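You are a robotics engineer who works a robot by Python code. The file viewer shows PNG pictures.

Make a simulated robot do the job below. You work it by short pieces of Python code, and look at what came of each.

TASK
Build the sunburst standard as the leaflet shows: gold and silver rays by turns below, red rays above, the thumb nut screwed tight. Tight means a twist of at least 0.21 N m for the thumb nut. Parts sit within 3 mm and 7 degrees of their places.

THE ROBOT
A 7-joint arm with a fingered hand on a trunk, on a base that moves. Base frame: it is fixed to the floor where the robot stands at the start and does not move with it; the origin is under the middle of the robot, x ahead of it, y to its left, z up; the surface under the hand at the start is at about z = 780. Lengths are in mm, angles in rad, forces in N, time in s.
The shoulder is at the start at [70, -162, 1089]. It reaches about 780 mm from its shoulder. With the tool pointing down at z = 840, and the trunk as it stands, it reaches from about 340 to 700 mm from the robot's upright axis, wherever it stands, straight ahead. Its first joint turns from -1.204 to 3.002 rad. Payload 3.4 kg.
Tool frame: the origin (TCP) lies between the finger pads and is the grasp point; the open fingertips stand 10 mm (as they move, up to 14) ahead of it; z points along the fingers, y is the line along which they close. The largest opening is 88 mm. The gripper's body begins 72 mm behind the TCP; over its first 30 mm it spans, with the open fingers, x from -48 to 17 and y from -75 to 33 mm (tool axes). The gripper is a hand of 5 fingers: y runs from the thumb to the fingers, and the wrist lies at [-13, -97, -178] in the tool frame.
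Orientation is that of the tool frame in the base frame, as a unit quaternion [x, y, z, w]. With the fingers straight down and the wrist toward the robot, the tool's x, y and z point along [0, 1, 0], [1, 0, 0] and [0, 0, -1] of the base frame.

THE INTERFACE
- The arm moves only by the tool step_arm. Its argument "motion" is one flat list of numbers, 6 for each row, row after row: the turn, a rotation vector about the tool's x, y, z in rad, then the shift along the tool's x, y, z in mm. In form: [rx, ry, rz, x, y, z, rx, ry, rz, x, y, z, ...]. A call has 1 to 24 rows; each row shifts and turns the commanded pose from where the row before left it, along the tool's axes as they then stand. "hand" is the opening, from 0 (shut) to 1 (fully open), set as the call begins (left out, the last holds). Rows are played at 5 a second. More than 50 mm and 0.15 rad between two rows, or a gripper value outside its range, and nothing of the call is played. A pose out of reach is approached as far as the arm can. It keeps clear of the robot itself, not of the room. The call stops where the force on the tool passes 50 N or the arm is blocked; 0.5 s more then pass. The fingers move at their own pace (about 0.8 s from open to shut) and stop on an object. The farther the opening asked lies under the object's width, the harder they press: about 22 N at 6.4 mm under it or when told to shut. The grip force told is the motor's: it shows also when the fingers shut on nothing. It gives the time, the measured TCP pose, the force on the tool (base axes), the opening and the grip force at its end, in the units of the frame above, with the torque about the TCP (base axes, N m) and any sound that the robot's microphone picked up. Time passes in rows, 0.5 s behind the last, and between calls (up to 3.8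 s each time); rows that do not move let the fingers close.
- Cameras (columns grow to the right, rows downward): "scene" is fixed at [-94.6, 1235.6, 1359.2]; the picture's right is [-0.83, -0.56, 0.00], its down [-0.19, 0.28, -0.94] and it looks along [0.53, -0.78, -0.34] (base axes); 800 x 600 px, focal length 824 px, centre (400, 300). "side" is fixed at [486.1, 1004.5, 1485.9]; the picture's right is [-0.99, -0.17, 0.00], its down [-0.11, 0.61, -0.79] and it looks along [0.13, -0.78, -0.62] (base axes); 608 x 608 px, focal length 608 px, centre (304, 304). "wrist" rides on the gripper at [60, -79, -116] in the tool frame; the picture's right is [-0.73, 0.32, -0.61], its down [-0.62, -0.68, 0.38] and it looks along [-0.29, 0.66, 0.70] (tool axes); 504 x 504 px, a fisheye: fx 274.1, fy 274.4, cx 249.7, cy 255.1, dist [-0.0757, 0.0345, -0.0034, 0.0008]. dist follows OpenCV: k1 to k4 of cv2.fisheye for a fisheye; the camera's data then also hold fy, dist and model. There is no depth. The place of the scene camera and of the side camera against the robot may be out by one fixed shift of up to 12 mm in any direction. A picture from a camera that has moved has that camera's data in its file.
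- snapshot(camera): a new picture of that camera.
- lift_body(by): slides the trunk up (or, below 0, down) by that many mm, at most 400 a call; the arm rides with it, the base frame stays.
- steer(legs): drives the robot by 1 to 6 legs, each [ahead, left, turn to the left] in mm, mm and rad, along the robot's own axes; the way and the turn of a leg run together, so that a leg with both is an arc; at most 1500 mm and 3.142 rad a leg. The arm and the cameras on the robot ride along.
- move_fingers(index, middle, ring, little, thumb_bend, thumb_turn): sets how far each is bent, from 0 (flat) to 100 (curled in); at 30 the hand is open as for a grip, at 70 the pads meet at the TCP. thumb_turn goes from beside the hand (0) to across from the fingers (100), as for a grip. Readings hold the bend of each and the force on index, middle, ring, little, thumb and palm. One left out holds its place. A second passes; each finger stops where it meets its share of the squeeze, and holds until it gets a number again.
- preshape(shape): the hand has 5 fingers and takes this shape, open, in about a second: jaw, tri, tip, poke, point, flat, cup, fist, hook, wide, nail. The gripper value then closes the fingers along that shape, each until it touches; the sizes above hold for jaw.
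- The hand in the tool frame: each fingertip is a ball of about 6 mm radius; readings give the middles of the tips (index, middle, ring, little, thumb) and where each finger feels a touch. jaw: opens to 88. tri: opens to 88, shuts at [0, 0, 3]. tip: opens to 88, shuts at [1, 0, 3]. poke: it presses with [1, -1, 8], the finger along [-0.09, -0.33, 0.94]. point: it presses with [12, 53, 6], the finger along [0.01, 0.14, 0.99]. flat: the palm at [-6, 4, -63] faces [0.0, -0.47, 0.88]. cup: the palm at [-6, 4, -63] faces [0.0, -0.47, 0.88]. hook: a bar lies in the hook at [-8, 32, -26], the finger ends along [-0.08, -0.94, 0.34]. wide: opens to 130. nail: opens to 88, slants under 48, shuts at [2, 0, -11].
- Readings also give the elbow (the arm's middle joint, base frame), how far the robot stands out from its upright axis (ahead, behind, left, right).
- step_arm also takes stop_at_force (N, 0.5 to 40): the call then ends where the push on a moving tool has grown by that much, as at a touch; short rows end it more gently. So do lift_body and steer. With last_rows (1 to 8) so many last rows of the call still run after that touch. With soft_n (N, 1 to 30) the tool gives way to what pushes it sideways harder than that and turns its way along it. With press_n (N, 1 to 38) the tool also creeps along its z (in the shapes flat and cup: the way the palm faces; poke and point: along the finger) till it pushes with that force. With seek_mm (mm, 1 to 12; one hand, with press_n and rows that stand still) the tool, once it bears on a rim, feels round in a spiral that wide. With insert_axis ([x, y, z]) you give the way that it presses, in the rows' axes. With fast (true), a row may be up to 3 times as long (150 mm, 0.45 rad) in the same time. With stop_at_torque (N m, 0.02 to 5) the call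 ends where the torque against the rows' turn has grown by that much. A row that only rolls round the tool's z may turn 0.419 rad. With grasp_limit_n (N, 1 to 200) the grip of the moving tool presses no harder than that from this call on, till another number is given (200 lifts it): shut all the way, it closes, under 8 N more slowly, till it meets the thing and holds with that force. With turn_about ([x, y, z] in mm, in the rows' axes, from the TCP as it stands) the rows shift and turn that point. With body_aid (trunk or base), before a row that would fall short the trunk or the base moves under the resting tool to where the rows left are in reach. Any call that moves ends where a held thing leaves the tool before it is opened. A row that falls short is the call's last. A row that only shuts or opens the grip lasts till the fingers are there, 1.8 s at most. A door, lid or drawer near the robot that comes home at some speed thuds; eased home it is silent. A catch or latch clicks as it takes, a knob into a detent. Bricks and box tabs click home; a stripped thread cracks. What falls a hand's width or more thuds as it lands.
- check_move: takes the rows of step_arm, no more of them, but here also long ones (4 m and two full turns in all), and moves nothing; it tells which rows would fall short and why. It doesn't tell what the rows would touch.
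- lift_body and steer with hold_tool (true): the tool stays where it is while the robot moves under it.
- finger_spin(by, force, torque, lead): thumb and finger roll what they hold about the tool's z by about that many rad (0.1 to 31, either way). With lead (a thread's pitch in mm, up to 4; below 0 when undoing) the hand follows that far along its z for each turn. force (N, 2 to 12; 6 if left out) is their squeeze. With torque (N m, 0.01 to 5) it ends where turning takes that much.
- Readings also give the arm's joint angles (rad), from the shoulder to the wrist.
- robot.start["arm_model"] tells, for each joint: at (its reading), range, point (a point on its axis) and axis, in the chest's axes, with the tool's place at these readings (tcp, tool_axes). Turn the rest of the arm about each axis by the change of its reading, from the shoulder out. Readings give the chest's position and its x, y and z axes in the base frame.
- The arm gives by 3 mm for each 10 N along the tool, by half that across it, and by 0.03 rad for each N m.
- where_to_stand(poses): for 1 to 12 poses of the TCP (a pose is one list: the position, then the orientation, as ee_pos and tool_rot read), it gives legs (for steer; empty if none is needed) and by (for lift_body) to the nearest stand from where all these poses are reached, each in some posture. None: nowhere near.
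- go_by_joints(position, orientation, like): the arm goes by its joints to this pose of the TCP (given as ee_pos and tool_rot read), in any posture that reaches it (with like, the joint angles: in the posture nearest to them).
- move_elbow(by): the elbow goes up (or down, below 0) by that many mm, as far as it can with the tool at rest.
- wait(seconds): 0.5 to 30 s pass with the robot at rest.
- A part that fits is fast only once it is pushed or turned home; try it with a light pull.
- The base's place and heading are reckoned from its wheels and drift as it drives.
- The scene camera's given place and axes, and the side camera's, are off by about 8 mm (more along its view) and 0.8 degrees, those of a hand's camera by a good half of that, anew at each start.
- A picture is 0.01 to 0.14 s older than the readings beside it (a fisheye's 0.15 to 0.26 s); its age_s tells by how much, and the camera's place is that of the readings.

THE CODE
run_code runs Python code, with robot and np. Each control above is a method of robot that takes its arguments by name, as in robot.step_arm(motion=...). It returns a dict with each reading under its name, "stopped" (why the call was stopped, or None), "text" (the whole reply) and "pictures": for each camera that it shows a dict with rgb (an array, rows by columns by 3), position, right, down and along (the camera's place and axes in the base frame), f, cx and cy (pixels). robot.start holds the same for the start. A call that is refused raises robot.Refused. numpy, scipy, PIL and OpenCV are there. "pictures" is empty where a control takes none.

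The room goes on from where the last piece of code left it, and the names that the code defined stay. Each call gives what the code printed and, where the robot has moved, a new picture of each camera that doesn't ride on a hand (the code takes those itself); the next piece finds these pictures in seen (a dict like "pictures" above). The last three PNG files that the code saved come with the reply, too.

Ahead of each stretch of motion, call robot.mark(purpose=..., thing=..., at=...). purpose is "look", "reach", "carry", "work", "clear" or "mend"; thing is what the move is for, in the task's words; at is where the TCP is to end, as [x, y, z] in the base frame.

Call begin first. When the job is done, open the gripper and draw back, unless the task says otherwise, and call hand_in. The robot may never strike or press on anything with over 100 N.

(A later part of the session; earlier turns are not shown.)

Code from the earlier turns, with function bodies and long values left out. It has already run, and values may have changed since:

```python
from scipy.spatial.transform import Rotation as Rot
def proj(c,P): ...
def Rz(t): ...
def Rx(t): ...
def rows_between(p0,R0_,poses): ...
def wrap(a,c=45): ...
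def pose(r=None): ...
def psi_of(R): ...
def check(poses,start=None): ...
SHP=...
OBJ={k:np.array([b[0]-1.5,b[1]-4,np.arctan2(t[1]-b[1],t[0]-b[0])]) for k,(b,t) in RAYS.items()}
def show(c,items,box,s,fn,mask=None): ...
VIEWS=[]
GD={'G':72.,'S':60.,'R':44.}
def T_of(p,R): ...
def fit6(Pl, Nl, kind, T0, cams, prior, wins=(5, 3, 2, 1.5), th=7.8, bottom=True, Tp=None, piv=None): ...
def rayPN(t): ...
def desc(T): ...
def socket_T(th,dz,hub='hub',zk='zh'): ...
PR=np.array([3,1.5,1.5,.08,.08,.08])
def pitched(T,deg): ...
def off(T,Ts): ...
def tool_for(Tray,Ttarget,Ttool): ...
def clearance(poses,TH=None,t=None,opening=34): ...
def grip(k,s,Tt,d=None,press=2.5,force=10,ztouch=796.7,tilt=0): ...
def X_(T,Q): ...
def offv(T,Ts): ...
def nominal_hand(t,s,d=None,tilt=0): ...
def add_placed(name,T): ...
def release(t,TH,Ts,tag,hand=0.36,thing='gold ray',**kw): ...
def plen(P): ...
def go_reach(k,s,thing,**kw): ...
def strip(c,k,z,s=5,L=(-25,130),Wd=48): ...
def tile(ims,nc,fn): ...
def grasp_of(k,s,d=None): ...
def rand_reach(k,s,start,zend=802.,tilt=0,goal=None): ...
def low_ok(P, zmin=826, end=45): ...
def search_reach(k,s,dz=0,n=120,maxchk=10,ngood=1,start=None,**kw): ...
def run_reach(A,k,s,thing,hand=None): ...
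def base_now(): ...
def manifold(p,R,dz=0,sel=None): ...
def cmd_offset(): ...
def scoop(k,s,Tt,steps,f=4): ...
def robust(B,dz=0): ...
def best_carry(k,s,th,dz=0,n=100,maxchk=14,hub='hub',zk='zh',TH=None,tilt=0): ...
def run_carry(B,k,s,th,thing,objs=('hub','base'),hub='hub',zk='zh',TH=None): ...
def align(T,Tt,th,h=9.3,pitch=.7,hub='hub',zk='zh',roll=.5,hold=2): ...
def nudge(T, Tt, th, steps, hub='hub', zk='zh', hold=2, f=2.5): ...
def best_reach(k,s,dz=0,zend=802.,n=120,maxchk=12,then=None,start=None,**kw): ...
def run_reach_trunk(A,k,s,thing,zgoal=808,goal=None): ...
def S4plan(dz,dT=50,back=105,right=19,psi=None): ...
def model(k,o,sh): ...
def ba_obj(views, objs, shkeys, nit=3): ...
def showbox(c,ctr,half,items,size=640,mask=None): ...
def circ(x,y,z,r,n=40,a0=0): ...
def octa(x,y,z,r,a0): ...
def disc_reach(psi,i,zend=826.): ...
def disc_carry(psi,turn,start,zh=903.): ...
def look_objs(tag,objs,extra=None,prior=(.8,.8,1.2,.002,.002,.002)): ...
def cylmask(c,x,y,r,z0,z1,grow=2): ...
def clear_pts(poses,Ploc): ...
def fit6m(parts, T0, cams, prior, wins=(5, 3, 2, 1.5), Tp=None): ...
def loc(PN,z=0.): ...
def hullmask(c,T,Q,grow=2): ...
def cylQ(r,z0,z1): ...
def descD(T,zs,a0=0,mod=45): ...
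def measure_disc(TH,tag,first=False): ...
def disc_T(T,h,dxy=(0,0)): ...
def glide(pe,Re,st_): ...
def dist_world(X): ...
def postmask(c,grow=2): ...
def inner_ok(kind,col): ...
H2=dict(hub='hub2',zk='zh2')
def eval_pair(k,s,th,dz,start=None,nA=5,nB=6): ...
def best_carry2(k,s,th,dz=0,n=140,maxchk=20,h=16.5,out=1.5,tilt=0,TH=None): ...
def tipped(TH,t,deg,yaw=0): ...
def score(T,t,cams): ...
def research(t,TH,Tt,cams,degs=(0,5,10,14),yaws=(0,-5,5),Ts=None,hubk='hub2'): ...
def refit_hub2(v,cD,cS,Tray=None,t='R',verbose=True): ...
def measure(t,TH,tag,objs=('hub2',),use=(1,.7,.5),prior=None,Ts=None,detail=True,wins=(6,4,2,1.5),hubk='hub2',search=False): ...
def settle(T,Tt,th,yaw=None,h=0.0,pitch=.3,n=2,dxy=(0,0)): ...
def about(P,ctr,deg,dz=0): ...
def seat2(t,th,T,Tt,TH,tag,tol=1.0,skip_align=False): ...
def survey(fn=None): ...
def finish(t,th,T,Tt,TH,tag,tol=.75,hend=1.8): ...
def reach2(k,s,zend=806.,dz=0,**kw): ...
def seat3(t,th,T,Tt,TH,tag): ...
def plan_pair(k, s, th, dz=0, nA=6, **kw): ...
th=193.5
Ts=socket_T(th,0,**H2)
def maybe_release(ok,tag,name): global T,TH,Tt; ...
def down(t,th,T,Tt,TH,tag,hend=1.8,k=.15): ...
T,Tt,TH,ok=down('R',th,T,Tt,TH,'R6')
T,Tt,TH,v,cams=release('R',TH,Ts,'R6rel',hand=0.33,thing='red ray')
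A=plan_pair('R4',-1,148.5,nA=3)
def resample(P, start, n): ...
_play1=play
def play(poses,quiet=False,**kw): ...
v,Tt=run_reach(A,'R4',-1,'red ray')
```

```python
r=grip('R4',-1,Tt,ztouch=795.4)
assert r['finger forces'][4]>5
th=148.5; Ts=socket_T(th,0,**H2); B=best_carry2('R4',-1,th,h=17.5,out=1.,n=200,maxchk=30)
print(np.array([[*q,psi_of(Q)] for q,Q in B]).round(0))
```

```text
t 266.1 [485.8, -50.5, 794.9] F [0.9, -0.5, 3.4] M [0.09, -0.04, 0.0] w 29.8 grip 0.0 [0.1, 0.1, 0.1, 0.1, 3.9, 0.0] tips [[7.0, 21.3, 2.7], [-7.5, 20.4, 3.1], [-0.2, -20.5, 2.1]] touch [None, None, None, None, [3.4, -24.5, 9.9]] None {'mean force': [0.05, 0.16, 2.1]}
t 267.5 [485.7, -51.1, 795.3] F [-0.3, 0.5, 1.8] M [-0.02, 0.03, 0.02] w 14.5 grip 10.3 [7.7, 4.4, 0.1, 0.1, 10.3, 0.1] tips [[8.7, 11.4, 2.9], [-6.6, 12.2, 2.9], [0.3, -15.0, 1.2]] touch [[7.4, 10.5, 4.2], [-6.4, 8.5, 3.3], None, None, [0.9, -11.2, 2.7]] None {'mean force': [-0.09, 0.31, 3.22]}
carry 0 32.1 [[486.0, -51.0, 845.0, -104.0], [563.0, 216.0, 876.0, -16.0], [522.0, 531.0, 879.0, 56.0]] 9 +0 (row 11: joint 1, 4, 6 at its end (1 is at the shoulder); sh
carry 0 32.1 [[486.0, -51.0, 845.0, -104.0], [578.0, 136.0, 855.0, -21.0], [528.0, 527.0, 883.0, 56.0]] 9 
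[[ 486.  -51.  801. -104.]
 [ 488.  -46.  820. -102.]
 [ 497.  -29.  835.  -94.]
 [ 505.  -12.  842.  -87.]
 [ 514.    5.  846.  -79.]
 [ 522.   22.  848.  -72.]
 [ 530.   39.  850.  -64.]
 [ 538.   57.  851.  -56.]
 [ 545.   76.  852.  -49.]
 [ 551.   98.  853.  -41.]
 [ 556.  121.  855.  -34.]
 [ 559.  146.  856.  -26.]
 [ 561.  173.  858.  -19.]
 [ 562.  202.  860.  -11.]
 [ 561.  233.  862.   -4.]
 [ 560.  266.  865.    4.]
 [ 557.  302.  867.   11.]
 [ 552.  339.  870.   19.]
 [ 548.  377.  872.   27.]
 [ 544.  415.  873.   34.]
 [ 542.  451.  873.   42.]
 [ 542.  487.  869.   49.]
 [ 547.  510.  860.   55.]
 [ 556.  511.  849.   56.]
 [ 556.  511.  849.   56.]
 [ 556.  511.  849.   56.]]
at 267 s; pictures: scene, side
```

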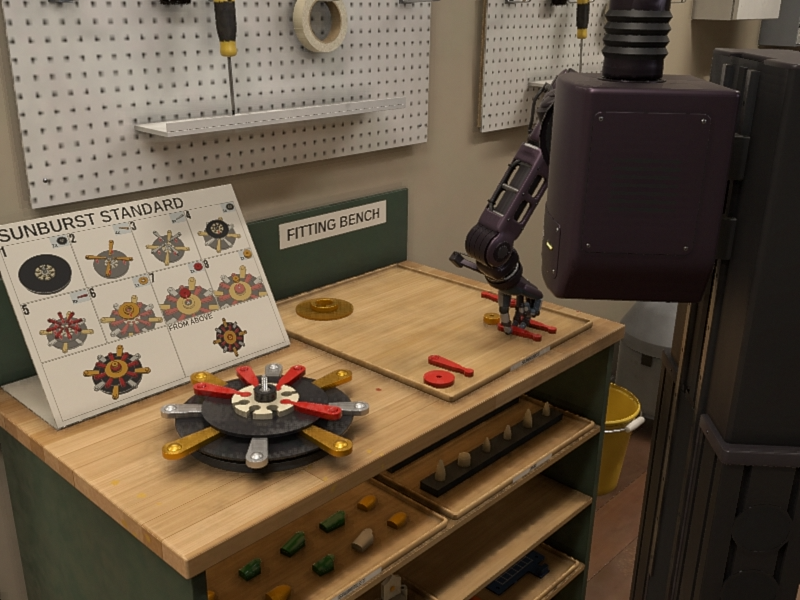

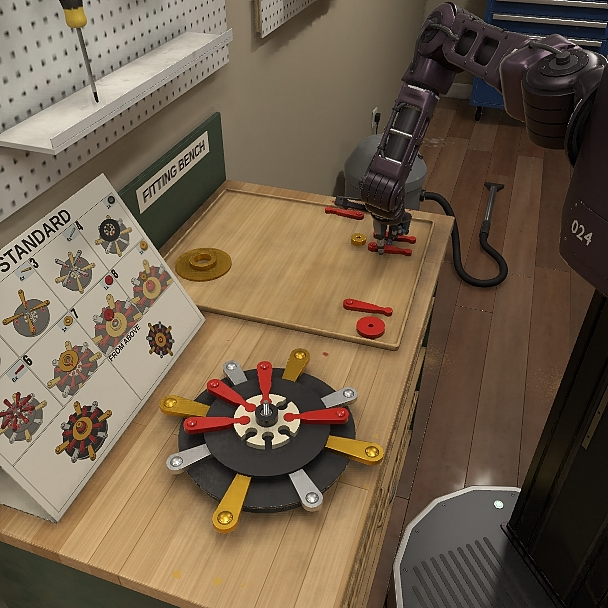

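```python
T,Tt,TH,v,cams=run_carry(B,'R4',-1,th,'red ray',objs=('hub2',),**H2)
```

```text
one call: max 0.144 rad 42 mm
t 273.2 pos [558.7 511.6 848.6] psi 55.92 err [ 3.1  1.  -0.3] [-0.4  -0.12 -0.26] F [-1.1, -0.3, 0.5] w 11.4 q [ 1.32  0.72 -1.97  2.05  0.42 -0.93  1.36] zc 1211.5 stopped: None
[6.1, 3.9, 0.1, 0.0, 9.8, 0.1] [[7.7, 8.8, 3.8], [-6.5, 8.3, 3.3], None, None, [0.8, -10.7, 3.2]] elbow [583.9, 197.0, 1137.2]
hub2 dx -0.10 dy -0.49 yaw 0.50 [121, 82]
view d [-0.06 -0.17 -0.63] [0.2 0.6 0.5] {'hub2': 112} tool [50.97 -4.1  17.49]
  fixed  offset along -0.22 across -3.49 height 16.28 yaw 0.48  pitch(ball down+) -1.61 roll 1.95 [0.86 0.53 0.72] [(16, 0.06), (45, 0.11)]
  all    offset along 0.05 across -3.45 height 16.49 yaw 0.13  pitch(ball down+) -1.38 roll 1.00 [0.17 0.49 0.47] [(21, 0.13), (17, 0.08), (46, 0.21)]
  scores [47, 46, 46, 46, 45, 45]
  in hand: ball [-50.9   1.9   1.2] grasp pt [ 1.  -0.8  2.2]
at 273 s; pictures: scene, side, a.png
```

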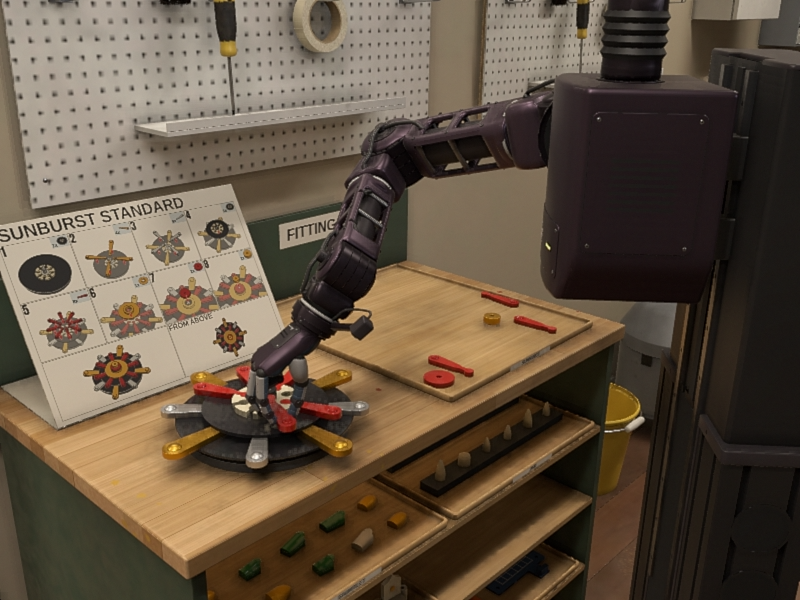

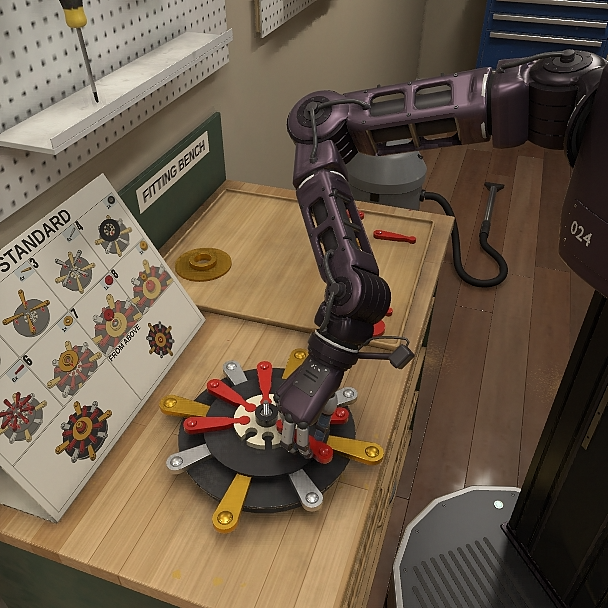

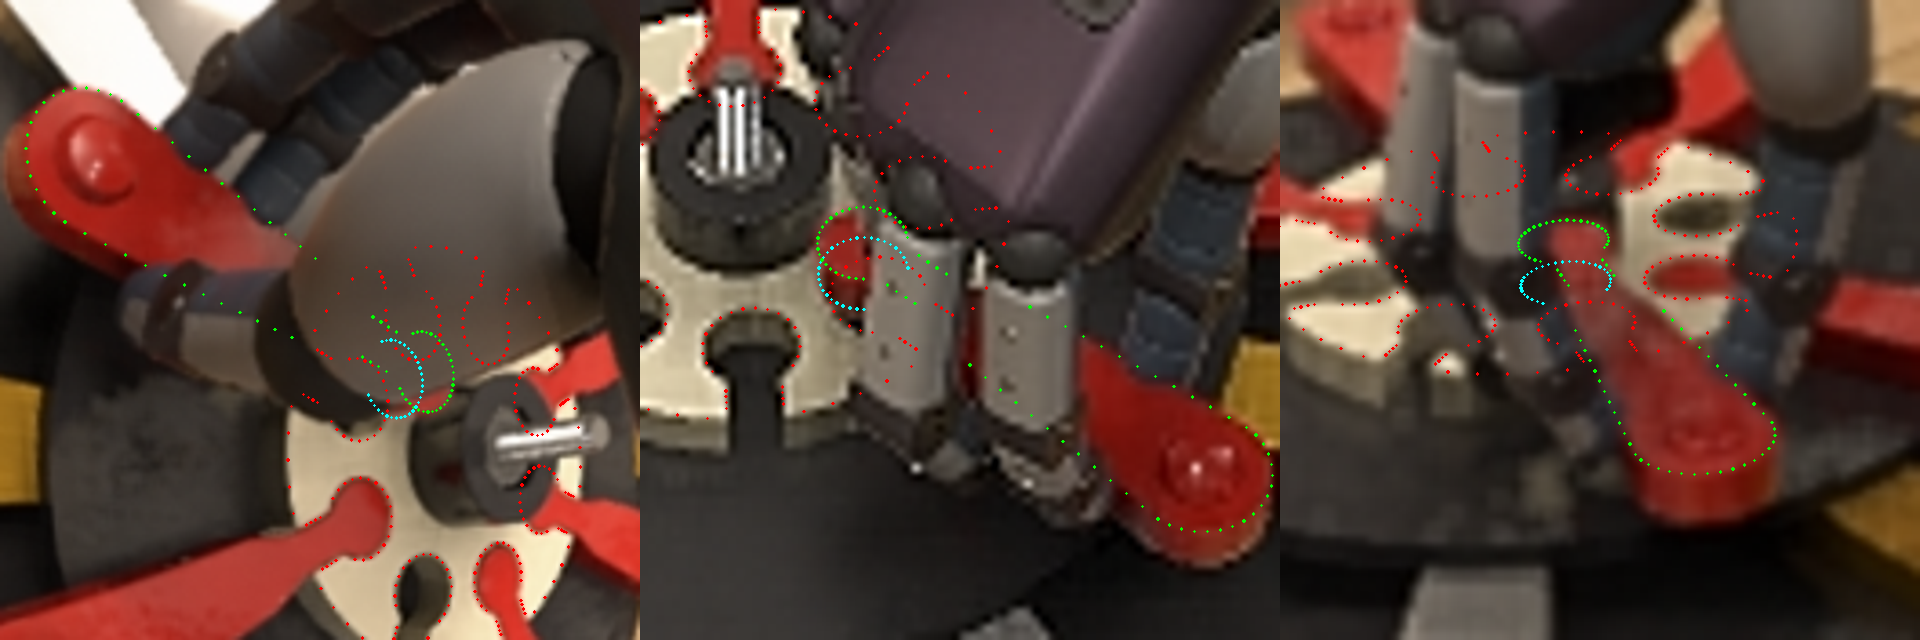

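```python
r=align(T,Tt,th,h=10.5,pitch=1.2,**H2)
T,Tt,TH,v,cams=measure('R',TH,'R4b',Ts=Ts)
def ballfit(T,cams,fn='b.png'):
    # the ball's visible rim counts too, wherever red meets its outline
    Pl,Nl=rayPN('R'); c2=[]
    for c,m,wt in cams:
        m2=m&~hullmask(c,T,cylQ(9,-1,0),1); c2.append((c,m2,wt))
    T2,sd,info,M=fit6(Pl,Nl,'R',T,c2,PR,wins=(2,1.5,1.2),bottom=False,piv=[GD['R'],0,0]); print('  ball  ',off(T2,socket_T(th,0,**H2)),desc(T2).split('yaw')[1][7:],sd[:3].round(2),info)
    ims=[]
    for (c,Q,e,n,w,wt) in M:
        u=proj(c,T2[:3,3]); h=int(20*c['f']/np.linalg.norm(T2[:3,3]-c['position'])); cx,cy=u.astype(int)
        ims.append(show(c,[(proj(c,model('hub2',OBJ['hub2'],SHP)[0]),(255,255,0)),(proj(c,X_(T2,Pl)),(0,255,0)),(proj(c,X_(T2,Pl[:30]-[0,0,8])),(0,255,255)),(e,(0,0,255))],np.array([cx-h,cy-h,cx+h,cy+h]),320/h,None))
    tile(ims,3,fn); return T2
T2=ballfit(T,cams)
```

```text
t 274.4 pos [556.1 507.6 844.8] psi 55.92 err [-1.  -1.  -0.1] [0.18 0.09 0.12] F [0.2, -0.4, -0.5] w 11.5 q [ 1.3   0.74 -1.96  2.05  0.41 -0.87  1.36] zc 1211.5 stopped: None
hub2 dx -0.09 dy -0.48 yaw 0.49 [122, 108]
view d [ 0.21  0.57 -0.02] [ 0.5 -0.2  1.2] {'hub2': 107} tool [51.26 -0.19 14.39]
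  fixed  offset along 0.49 across -0.28 height 11.33 yaw 1.23  pitch(ball down+) 1.00 roll 1.52 [0.67 0.73 0.74] [(21, 0.09), (36, 0.07)]
  all    offset along 0.34 across -0.01 height 11.22 yaw 0.72  pitch(ball down+) 1.31 roll 0.46 [0.16 0.67 0.55] [(21, 0.17), (19, 0.2), (37, 0.2)]
  scores [43, 42, 42, 42, 41, 34]
  in hand: ball [-51.    2.3   1. ] grasp pt [ 0.9 -0.9  2. ]
  ball   offset along 0.44 across -0.26 height 11.31 yaw 0.98  pitch(ball down+) 1.32 roll 0.69 [0.15 0.25 0.3 ] [(29, 0.13), (40, 0.24), (38, 0.17)]
at 274 s; pictures: scene, side, a.png, b.png
```

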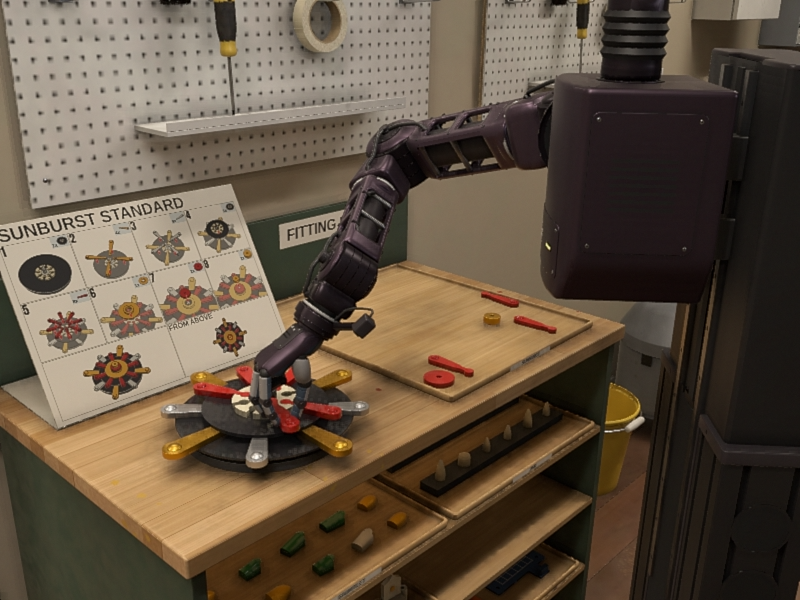

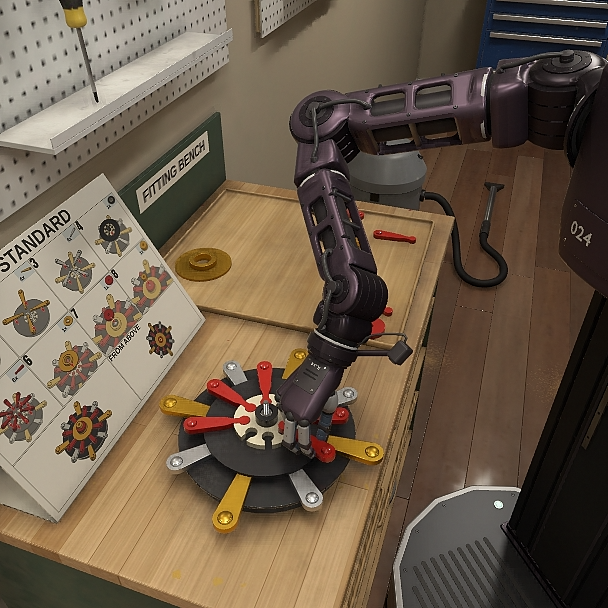

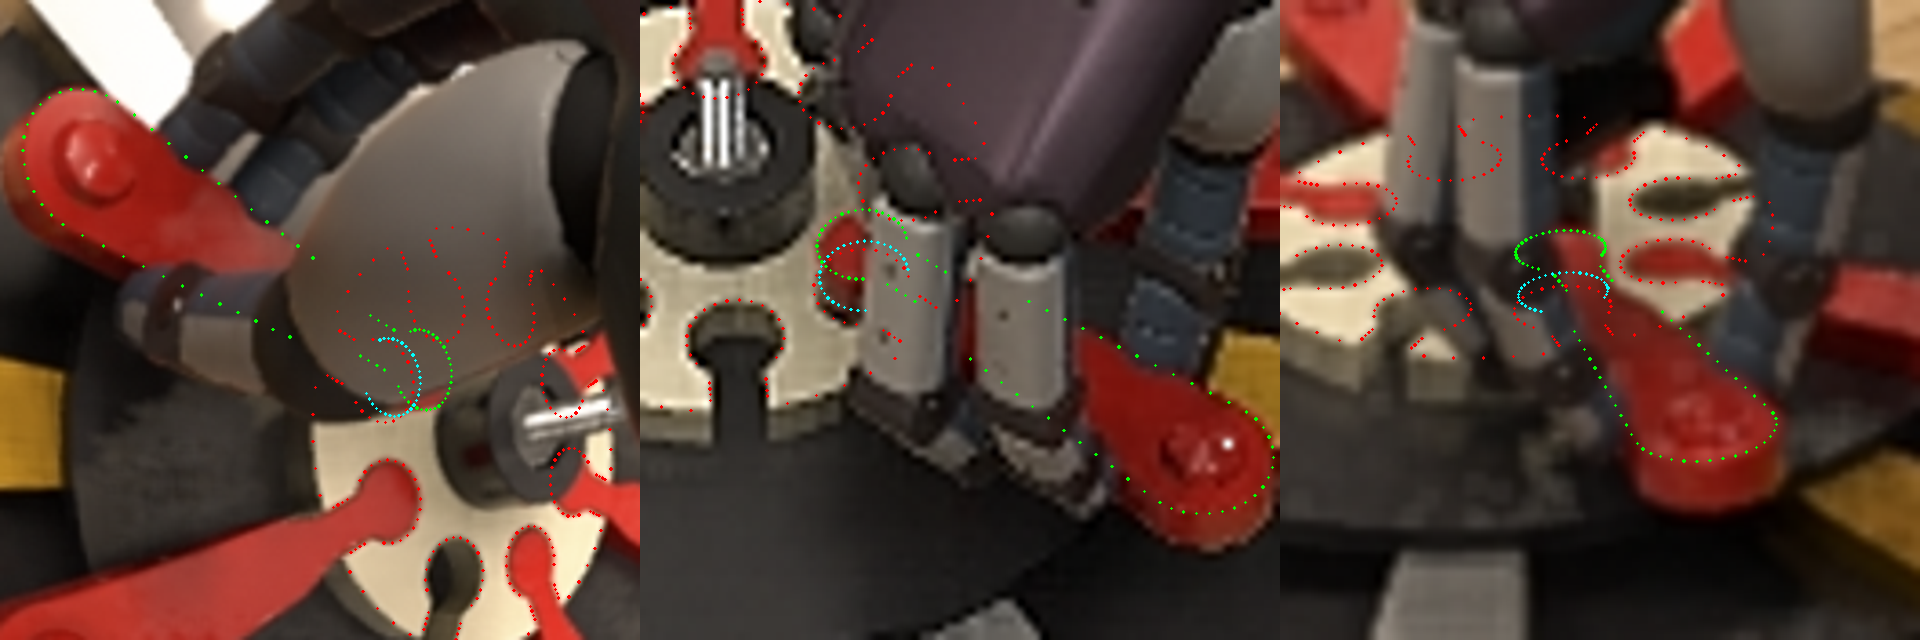

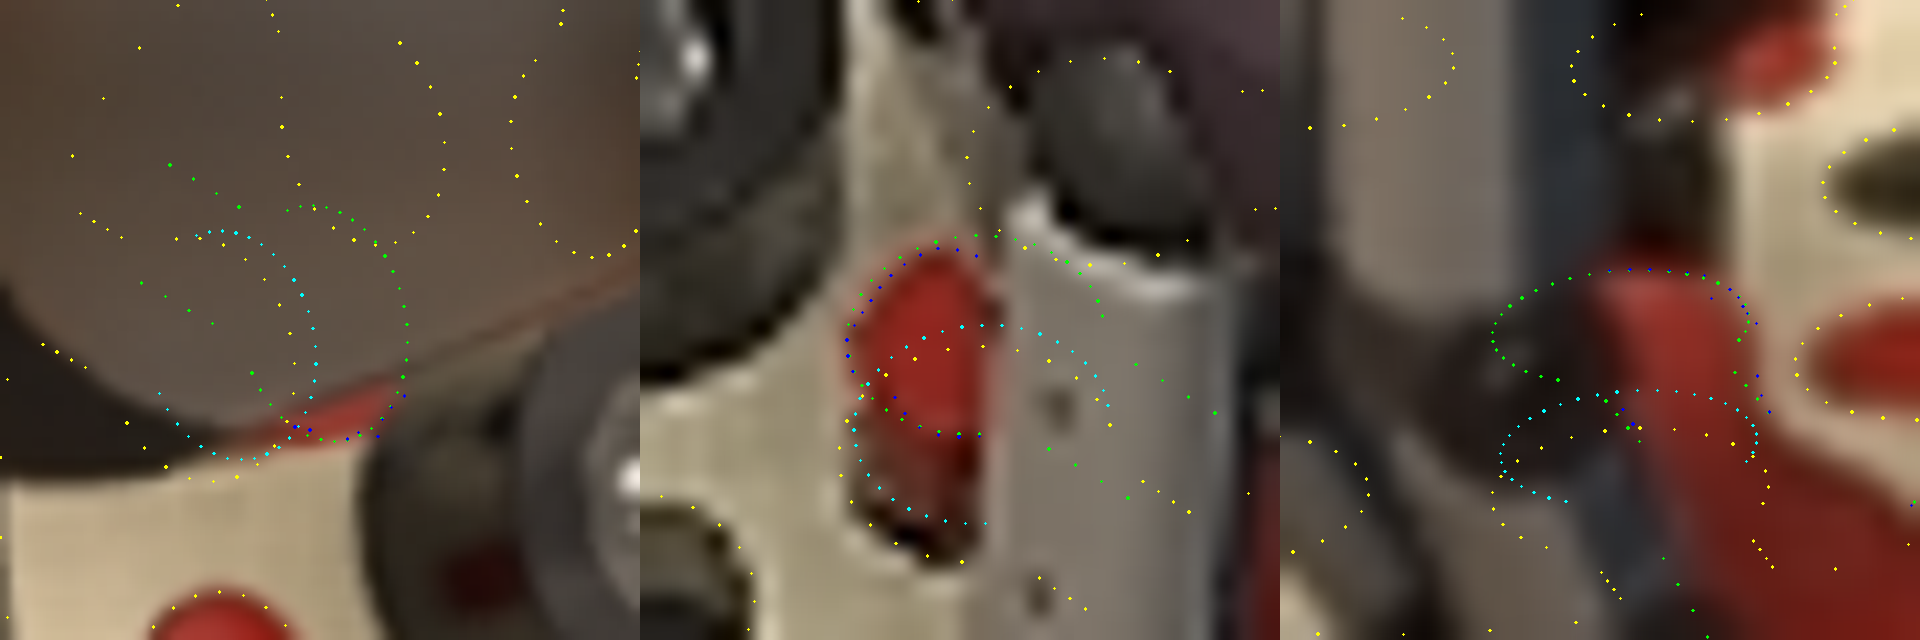

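```python
T,Tt,TH,ok=down('R',th,T2,Tt,np.linalg.inv(Tt)@T2,'R4',k=.25); print(ok)
T2=ballfit(T,VIEWS[-1]['cams'])
maybe_release(ok,'R4rel','pR148')
```

```text
t 276.1 pos [556.4 506.7 834.8] psi 54.83 err [-0.3 -1.3 -0.2] [-0.02 -0.26 -0.11] F [-0.9, 0.8, -0.7] w 11.4 q [ 1.26  0.74 -1.96  2.03  0.37 -0.89  1.38] zc 1211.5 stopped: None
[5.9, 4.4, 0.1, 0.1, 10.2, 0.0] [[7.8, 8.0, 3.5], [-7.4, 7.9, 4.2], None, None, [0.7, -10.9, 3.6]]
hub2 dx -0.10 dy -0.50 yaw 0.61 [123, 100]
view d [ 0.48  1.3  -0.17] [ 1.2 -0.3  2. ] {'hub2': 106} tool [50.78 -0.64  4.27]
  fixed  offset along 0.53 across 0.08 height 0.87 yaw 0.39  pitch(ball down+) 1.25 roll 0.80 [0.69 0.62 0.66] [(23, 0.1), (40, 0.09)]
  all    offset along -0.17 across 0.29 height 0.63 yaw 0.00  pitch(ball down+) 1.63 roll -0.27 [0.17 0.56 0.51] [(21, 0.18), (21, 0.29), (40, 0.2)]
  scores [43, 43, 43, 43, 42, 37]
  in hand: ball [-51.    2.5   1.9] grasp pt [ 0.9 -1.   2.2]
True
  ball   offset along -0.16 across 0.01 height 0.92 yaw 0.22  pitch(ball down+) 1.42 roll -0.70 [0.15 0.31 0.36] [(27, 0.17), (41, 0.2), (41, 0.24)]
t 277.6 [556.4, 506.7, 834.7] F [0.3, 0.3, -0.5] M [0.03, -0.02, -0.02] w 30.7 grip 0.0 [0.0, 0.1, 0.0, 0.0, 0.1, 0.0] tips [[7.8, 19.6, 3.5], [-7.1, 19.7, 2.7], [0.1, -22.3, 1.8]] touch None None {'mean force': [-0.18, -0.07, -0.05]}
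hub2 dx -0.10 dy -0.48 yaw 0.59 [121, 90]
view d [ 0.15  1.09 -0.4 ] [1.1 0.2 1.3] {'hub2': 104} tool [50.93 -0.19  3.88]
  fixed  offset along 0.16 across 0.16 height 0.07 yaw 1.13  pitch(ball down+) -0.17 roll 1.65 [0.6  0.49 0.5 ] [(34, 0.08), (64, 0.13)]
  all    offset along 0.20 across 0.11 height 0.32 yaw 0.81  pitch(ball down+) 0.18 roll -0.55 [0.14 0.32 0.29] [(36, 0.16), (34, 0.15), (65, 0.21)]
  scores [75, 74, 74, 74, 74, 74]
  in hand: ball [-50.7   3.1   1.8] grasp pt [ 1.1 -1.1  3.4]
released
at 278 s; pictures: scene, side, b.png, a.png
```

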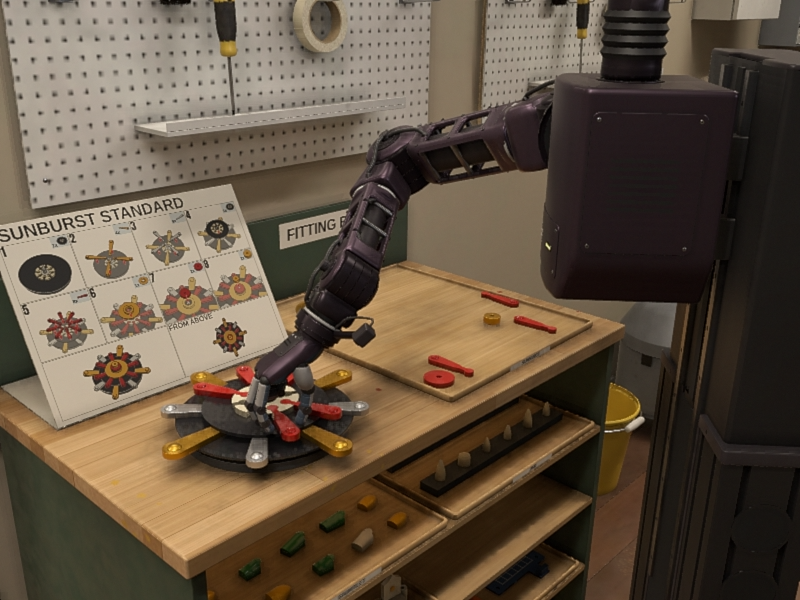

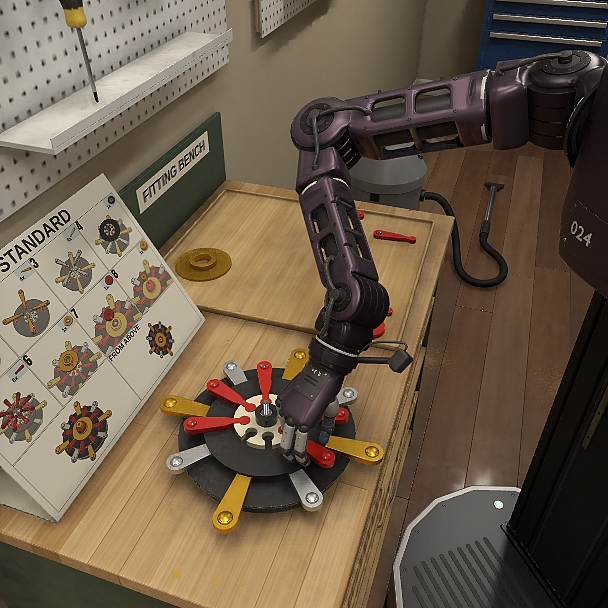

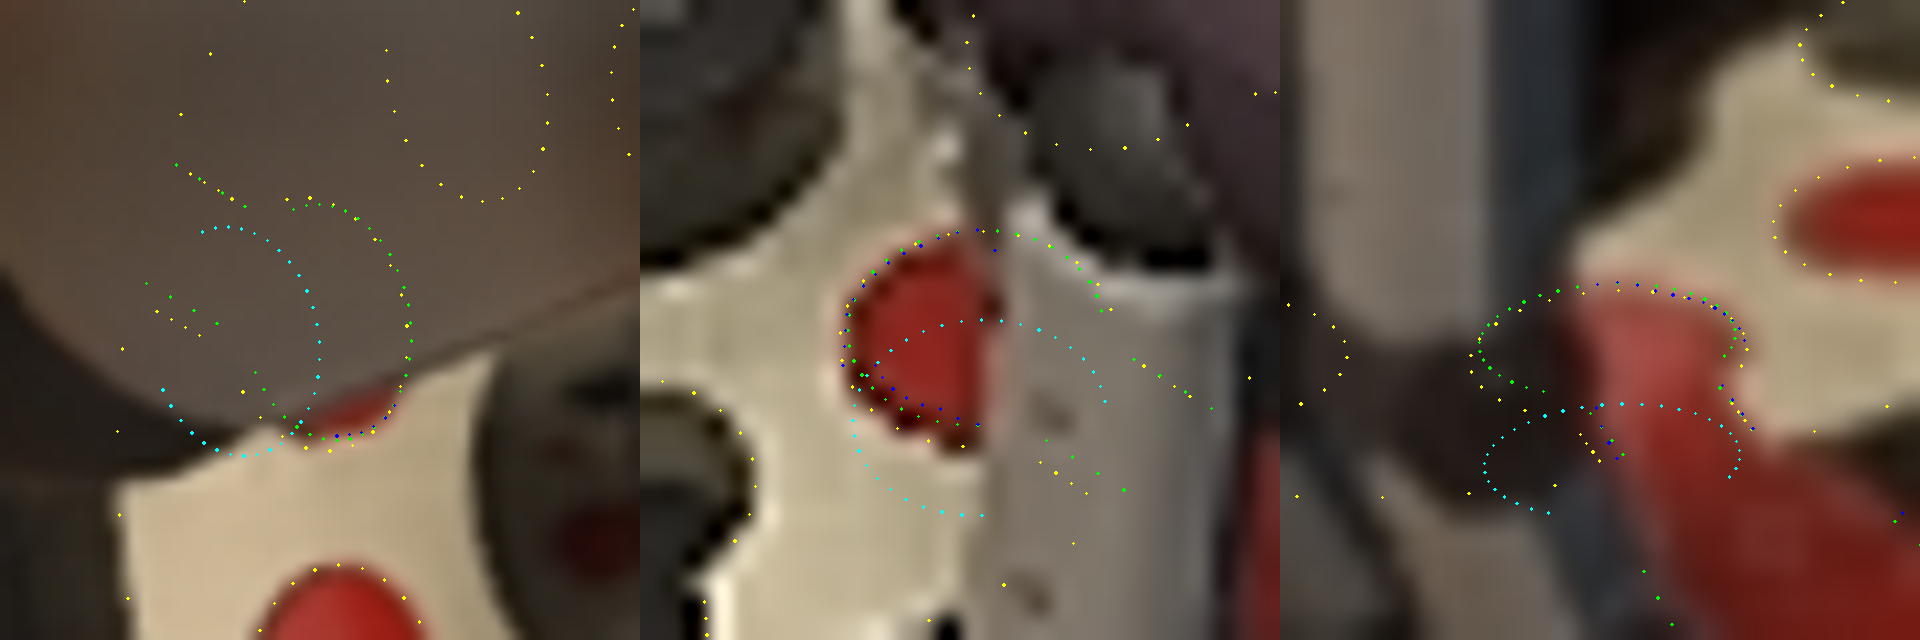

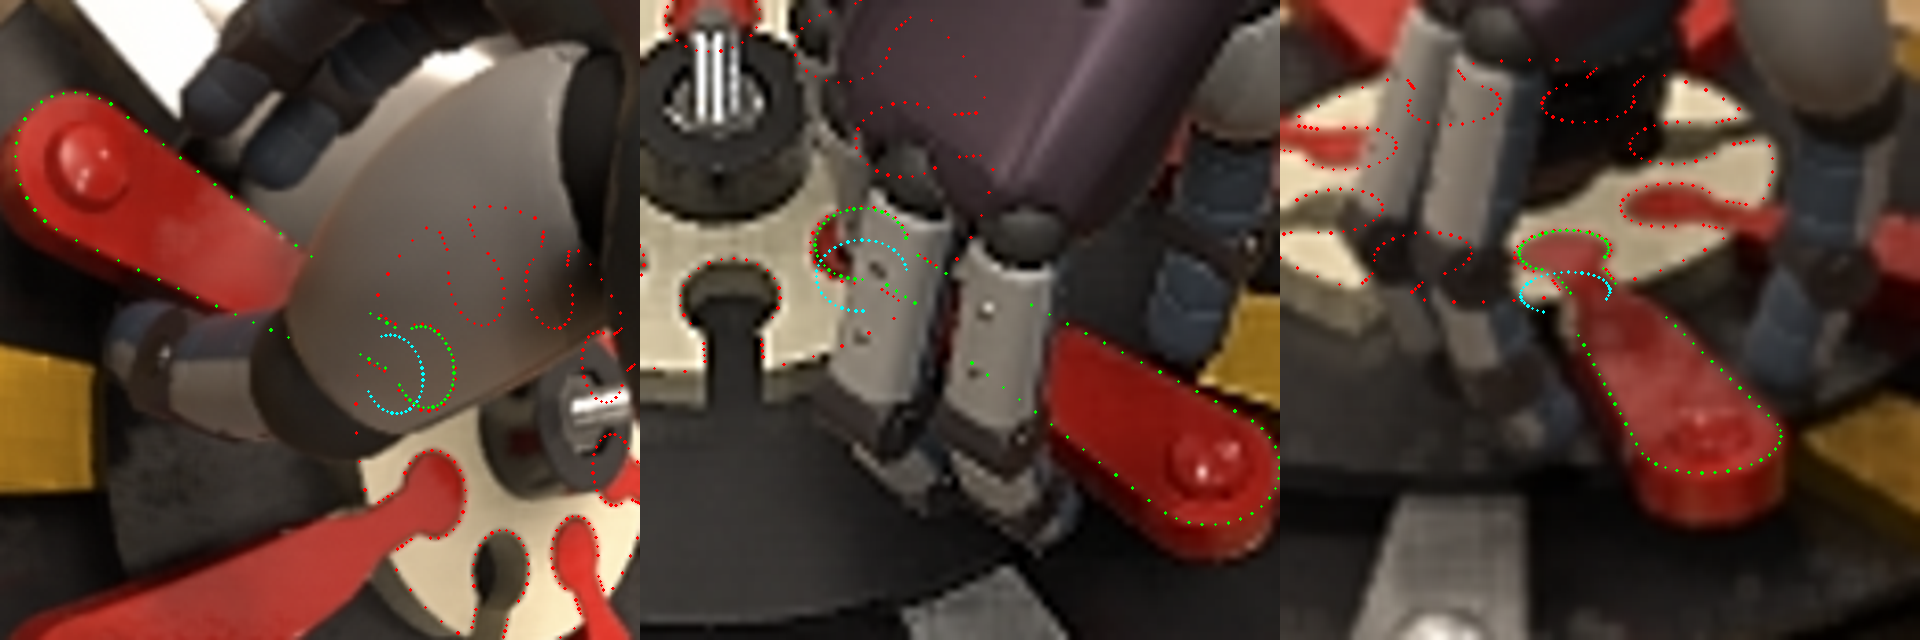

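```python
A=plan_pair('R5',-1,103.5,nA=3)
if A: print(np.array([[*q,psi_of(Q)] for q,Q in A]).round(0)); print(clearance([pose()]+A))
```

```text
reach 0 29.2 [[556.0, 507.0, 887.0, 55.0], [514.0, 214.0, 868.0, -50.0], [479.0, -100.0, 848.0, -104.0]] 28 +0 (row 7: joint 3, 6 at its end (1 is at the shoulder); short 
reach 0 29.3 [[556.0, 507.0, 899.0, 55.0], [510.0, 183.0, 848.0, -2.0], [479.0, -100.0, 847.0, -104.0]] 28 +0 (row 5: joint 4 at its end (1 is at the shoulder); short by 
reach 0 29.3 [[556.0, 507.0, 902.0, 55.0], [506.0, 125.0, 851.0, -50.0], [479.0, -100.0, 846.0, -104.0]] 28 +0 (row 6: joint 3, 4, 6 at its end (1 is at the shoulder); sho
reach 0 29.3 [[556.0, 507.0, 884.0, 55.0], [527.0, 368.0, 876.0, 27.0], [533.0, 228.0, 860.0, -30.0], [479.0, -100.0, 855.0, -104.0]] 28 +0 (row 6: joint 3, 4, 6 at its end (1 is at the shoulder); sho
reach 0 29.3 [[556.0, 507.0, 884.0, 55.0], [504.0, 195.0, 881.0, -14.0], [479.0, -100.0, 861.0, -104.0]] 28 +0 (row 5: joint 4, 6 at its end (1 is at the shoulder); short 
reach 0 29.3 [[556.0, 507.0, 904.0, 55.0], [550.0, 100.0, 849.0, -17.0], [479.0, -100.0, 849.0, -104.0]] 28 -14 (row 5: joint 4 at its end (1 is at the shoulder); short by 
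reach 0 29.4 [[556.0, 507.0, 906.0, 55.0], [559.0, 133.0, 847.0, -50.0], [479.0, -100.0, 848.0, -104.0]] 28 +0 (row 8: joint 3, 4, 6 at its end (1 is at the shoulder); sho
reach 0 29.4 [[556.0, 507.0, 900.0, 55.0], [563.0, 128.0, 872.0, -37.0], [479.0, -100.0, 853.0, -104.0]] 28 +0 (row 8: joint 3, 4, 6 at its end (1 is at the shoulder); sho
reach 0 29.4 [[556.0, 507.0, 896.0, 55.0], [569.0, 219.0, 874.0, -21.0], [479.0, -100.0, 862.0, -104.0]] 28 +0 (row 8: joint 3, 4, 6 at its end (1 is at the shoulder); sho
reach 0 29.4 [[556.0, 507.0, 885.0, 55.0], [595.0, 142.0, 847.0, -49.0], [479.0, -100.0, 859.0, -104.0]] 23 +0 (row 10: joint 3, 6 at its end (1 is at the shoulder); short
reach 0 29.4 [[556.0, 507.0, 906.0, 55.0], [579.0, 208.0, 867.0, -28.0], [479.0, -100.0, 851.0, -104.0]] 28 +0 (row 8: joint 3, 6 at its end (1 is at the shoulder); short 
reach 0 29.5 [[556.0, 507.0, 903.0, 55.0], [609.0, 206.0, 865.0, -30.0], [479.0, -100.0, 849.0, -104.0]] 28 +0 (row 10: joint 3, 6 at its end (1 is at the shoulder); short
reach 0 29.3 [[556.0, 507.0, 879.0, 55.0], [560.0, 200.0, 878.0, -15.0], [479.0, -100.0, 858.0, -104.0]] 25 +0 (row 8: joint 4, 6 at its end (1 is at the shoulder); short 
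reach 0 29.4 [[556.0, 507.0, 903.0, 55.0], [517.0, 107.0, 883.0, -38.0], [479.0, -100.0, 846.0, -104.0]] 28 +0 (row 5: joint 4, 6 at its end (1 is at the shoulder); short 
reach 0 29.4 [[556.0, 507.0, 899.0, 55.0], [557.0, 186.0, 877.0, -9.0], [479.0, -100.0, 853.0, -104.0]] 28 +0 (row 6: joint 4 at its end (1 is at the shoulder); short by 
reach 0 29.4 [[556.0, 507.0, 914.0, 55.0], [553.0, 142.0, 854.0, -58.0], [479.0, -100.0, 846.0, -104.0]] 28 +0 (row 7: joint 3, 4, 6 at its end (1 is at the shoulder); sho
reach 0 29.4 [[556.0, 507.0, 912.0, 55.0], [504.0, 187.0, 877.0, -26.0], [479.0, -100.0, 852.0, -104.0]] 28 +0 (row 5: joint 4, 6 at its end (1 is at the shoulder); short 
reach 0 29.4 [[556.0, 507.0, 888.0, 55.0], [606.0, 163.0, 854.0, -6.0], [479.0, -100.0, 851.0, -104.0]] 24 
pair ok 24 27 6
[[ 556.  507.  843.   55.]
 [ 558.  497.  860.   53.]
 [ 563.  459.  873.   47.]
 [ 569.  418.  876.   39.]
 [ 575.  377.  874.   32.]
 [ 581.  336.  871.   25.]
 [ 586.  295.  867.   17.]
 [ 588.  258.  864.   10.]
 [ 588.  224.  861.    2.]
 [ 586.  192.  859.   -6.]
 [ 582.  163.  857.  -13.]
 [ 577.  135.  856.  -21.]
 [ 571.  110.  855.  -29.]
 [ 564.   86.  854.  -36.]
 [ 556.   63.  853.  -44.]
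 [ 547.   41.  853.  -51.]
 [ 537.   21.  852.  -59.]
 [ 527.    1.  852.  -67.]
 [ 518.  -20.  850.  -74.]
 [ 508.  -40.  847.  -82.]
 [ 498.  -61.  842.  -90.]
 [ 488.  -81.  834.  -97.]
 [ 481.  -96.  820. -103.]
 [ 479. -100.  806. -104.]]
{'post': 24, 'leaflet': 177, 'wall': 309}
at 278 s; pictures: scene, side
```

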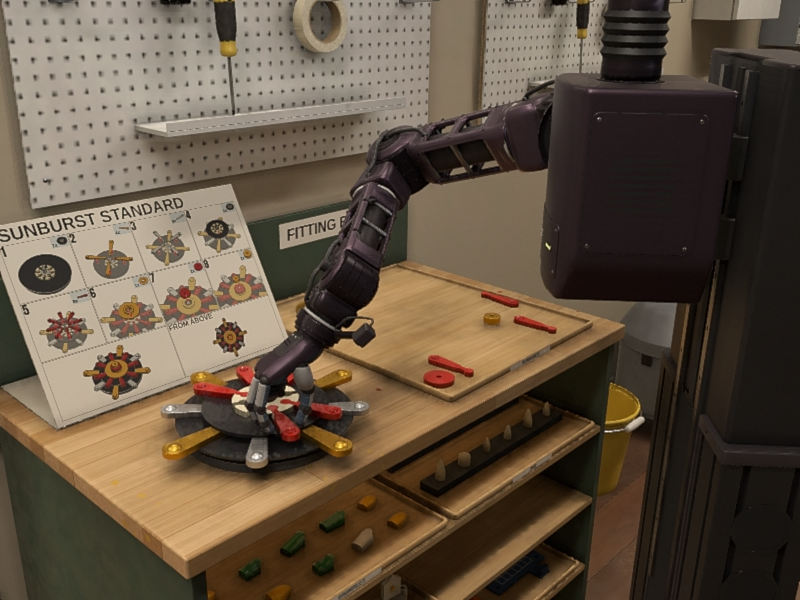

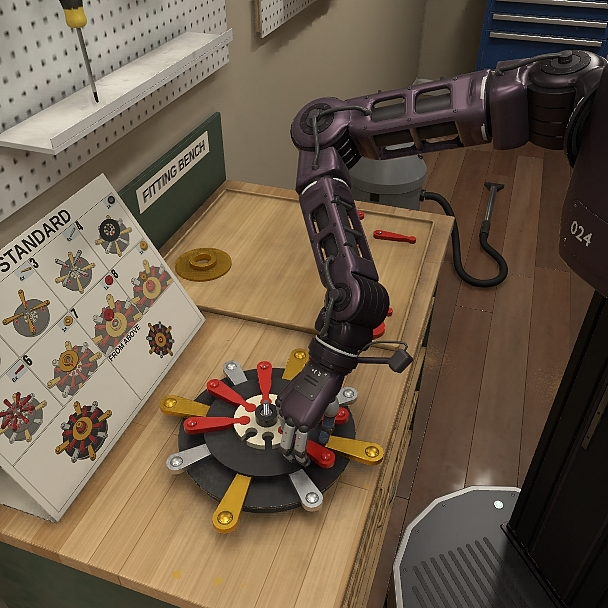

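```python
v,Tt=run_reach(A,'R5',-1,'red ray'); survey()
g,a=grasp_of('R5',-1); assert np.linalg.norm(Tt[:2,3]-g)<4.5 and abs(wrap(psi_of(Tt[:3,:3]),a)-a)<3
r=grip('R5',-1,Tt,ztouch=795.4)
assert r['finger forces'][4]>5
th=103.5; Ts=socket_T(th,0,**H2); B=best_carry2('R5',-1,th,h=17.5,out=1.,n=300,maxchk=30)
print(np.array([[*q,psi_of(Q)] for q,Q in B]).round(0)); print(clearance(B,nominal_hand('R',-1),'R',24))
```

```text
24 {'post': 24, 'leaflet': 177, 'wall': 309}
one call: max 0.139 rad 43 mm
t 283.4 pos [477.7 -96.1 806.4] psi -104.48 err [-1.3  3.6  0.4] [ 0.24  0.09 -0.1 ] F [0.6, 0.6, 0.1] w 30.7 q [ 1.22  1.83 -2.32  1.85  0.83 -1.09  2.81] zc 1214.7 stopped: None
elbow [383.7, -55.5, 1219.3] [[7.8, 19.6, 3.5], [-7.1, 19.7, 2.7], [0.1, -22.3, 1.8]]
view d [ 0.3  -1.56 -0.55] [-0.5 -0.9 -0.2] {'R5': 35, 'R8': 78}
[478.1 -97.7 805.8] [479.  -99.7] -104.4
hub2 dx -0.18 dy -0.41 yaw 0.47 [213, 193]
pR13 offset along -0.02 across -0.34 height 0.59 yaw 0.05 [(78, 0.15), (59, 0.25)]
pR148 offset along -0.03 across 0.26 height 0.35 yaw 1.07 [(78, 0.1), (66, 0.19)]
pR193 offset along -0.06 across 0.31 height 0.28 yaw -0.59 [(77, 0.19), (66, 0.2)]
pR283 offset along -0.10 across -0.41 height 0.55 yaw -0.35 [(55, 0.08), (45, 0.15)]
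pR328 offset along -0.01 across -0.37 height 0.86 yaw 1.64 [(72, 0.17), (41, 0.2)]
t 284.8 [479.7, -98.7, 796.4] F [-0.2, -0.5, 3.5] M [0.07, -0.04, 0.06] w 30.2 grip 0.0 [0.0, 0.4, 0.0, 0.1, 3.4, 0.0] tips [[7.8, 19.6, 3.5], [-7.1, 19.7, 2.7], [-0.2, -21.2, 1.6]] touch [None, [-11.3, 18.7, 10.3], None, None, [3.3, -24.4, 10.5]] None {'mean force': [0.11, -0.04, 1.93]}
t 286.2 [479.3, -98.7, 796.5] F [0.1, 0.8, 2.4] M [0.03, -0.01, -0.04] w 15.8 grip 10.1 [3.9, 3.7, 0.0, 0.0, 8.5, 0.2] tips [[7.7, 12.6, 3.0], [-6.1, 10.6, 3.2], [-0.8, -16.9, 1.7]] touch [[7.8, 9.4, 3.8], [-7.9, 7.3, 2.3], None, None, [1.1, -13.3, 3.4]] None {'mean force': [0.25, 0.69, 3.35]}
carry 0 29.2 [[479.0, -99.0, 845.0, -104.0], [607.0, 209.0, 878.0, -56.0], [600.0, 581.0, 913.0, 11.0]] 9 +0 (row 9: joint 1, 7 at its end (1 is at the shoulder); short 
carry 0 31.8 [[479.0, -99.0, 845.0, -104.0], [730.0, 251.0, 880.0, -23.0], [614.0, 417.0, 889.0, 4.0], [605.0, 558.0, 912.0, 11.0]] 9 +0 (row 15: joint 1, 2 at its end (1 is at the shoulder); short
carry 0 31.9 [[479.0, -99.0, 845.0, -104.0], [702.0, 175.0, 861.0, -52.0], [645.0, 462.0, 904.0, 11.0], [600.0, 582.0, 898.0, 11.0]] 9 +0 (row 14: joint 1, 2 at its end (1 is at the shoulder); short
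carry 0 32.5 [[479.0, -99.0, 845.0, -104.0], [649.0, 194.0, 874.0, -55.0], [494.0, 394.0, 867.0, 15.0], [602.0, 571.0, 866.0, 11.0]] 9 +0 (row 11: joint 1, 7 at its end (1 is at the shoulder); short
carry 0 32.5 [[479.0, -99.0, 845.0, -104.0], [620.0, 271.0, 854.0, -25.0], [655.0, 451.0, 901.0, 23.0], [599.0, 584.0, 906.0, 11.0]] 9 +0 (row 9: joint 1, 7 at its end (1 is at the shoulder); short 
carry 0 32.6 [[479.0, -99.0, 845.0, -104.0], [659.0, 228.0, 875.0, -27.0], [674.0, 427.0, 898.0, 26.0], [604.0, 564.0, 902.0, 11.0]] 9 +0 (row 16: joint 1, 2 at its end (1 is at the shoulder); short
carry 0 32.6 [[479.0, -99.0, 845.0, -104.0], [564.0, 63.0, 880.0, -80.0], [661.0, 414.0, 902.0, 12.0], [602.0, 574.0, 915.0, 11.0]] 9 +0 (row 15: joint 1, 2 at its end (1 is at the shoulder); short
carry 0 32.8 [[479.0, -99.0, 845.0, -104.0], [691.0, 99.0, 879.0, -59.0], [524.0, 449.0, 874.0, 28.0], [603.0, 568.0, 865.0, 11.0]] 9 +0 (row 7: joint 6 at its end (1 is at the shoulder); short by 
carry 0 32.8 [[479.0, -99.0, 845.0, -104.0], [644.0, 69.0, 873.0, -51.0], [458.0, 375.0, 864.0, 6.0], [603.0, 567.0, 877.0, 11.0]] 9 +0 (row 10: joint 6 at its end (1 is at the shoulder); short by
carry 0 32.9 [[479.0, -99.0, 845.0, -104.0], [694.0, 105.0, 846.0, -57.0], [670.0, 364.0, 898.0, 6.0], [601.0, 575.0, 903.0, 11.0]] 9 
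[[ 479.  -99.  802. -104.]
 [ 485.  -93.  820. -103.]
 [ 512.  -67.  837.  -97.]
 [ 542.  -39.  843.  -91.]
 [ 571.  -11.  845.  -84.]
 [ 601.   18.  846.  -78.]
 [ 627.   49.  847.  -70.]
 [ 649.   81.  849.  -63.]
 [ 664.  112.  852.  -55.]
 [ 675.  144.  856.  -48.]
 [ 681.  175.  861.  -40.]
 [ 683.  206.  866.  -33.]
 [ 682.  237.  872.  -25.]
 [ 678.  270.  879.  -17.]
 [ 673.  307.  885.  -10.]
 [ 666.  347.  891.   -3.]
 [ 658.  387.  895.    3.]
 [ 648.  427.  898.    6.]
 [ 637.  466.  900.    8.]
 [ 624.  505.  899.   10.]
 [ 611.  542.  889.   11.]
 [ 607.  553.  862.   11.]
 [ 608.  548.  849.   11.]
 [ 608.  548.  849.   11.]
 [ 608.  548.  849.   11.]]
{'post': 9, 'leaflet': 103, 'wall': 218}
at 286 s; pictures: scene, side, a.png
```

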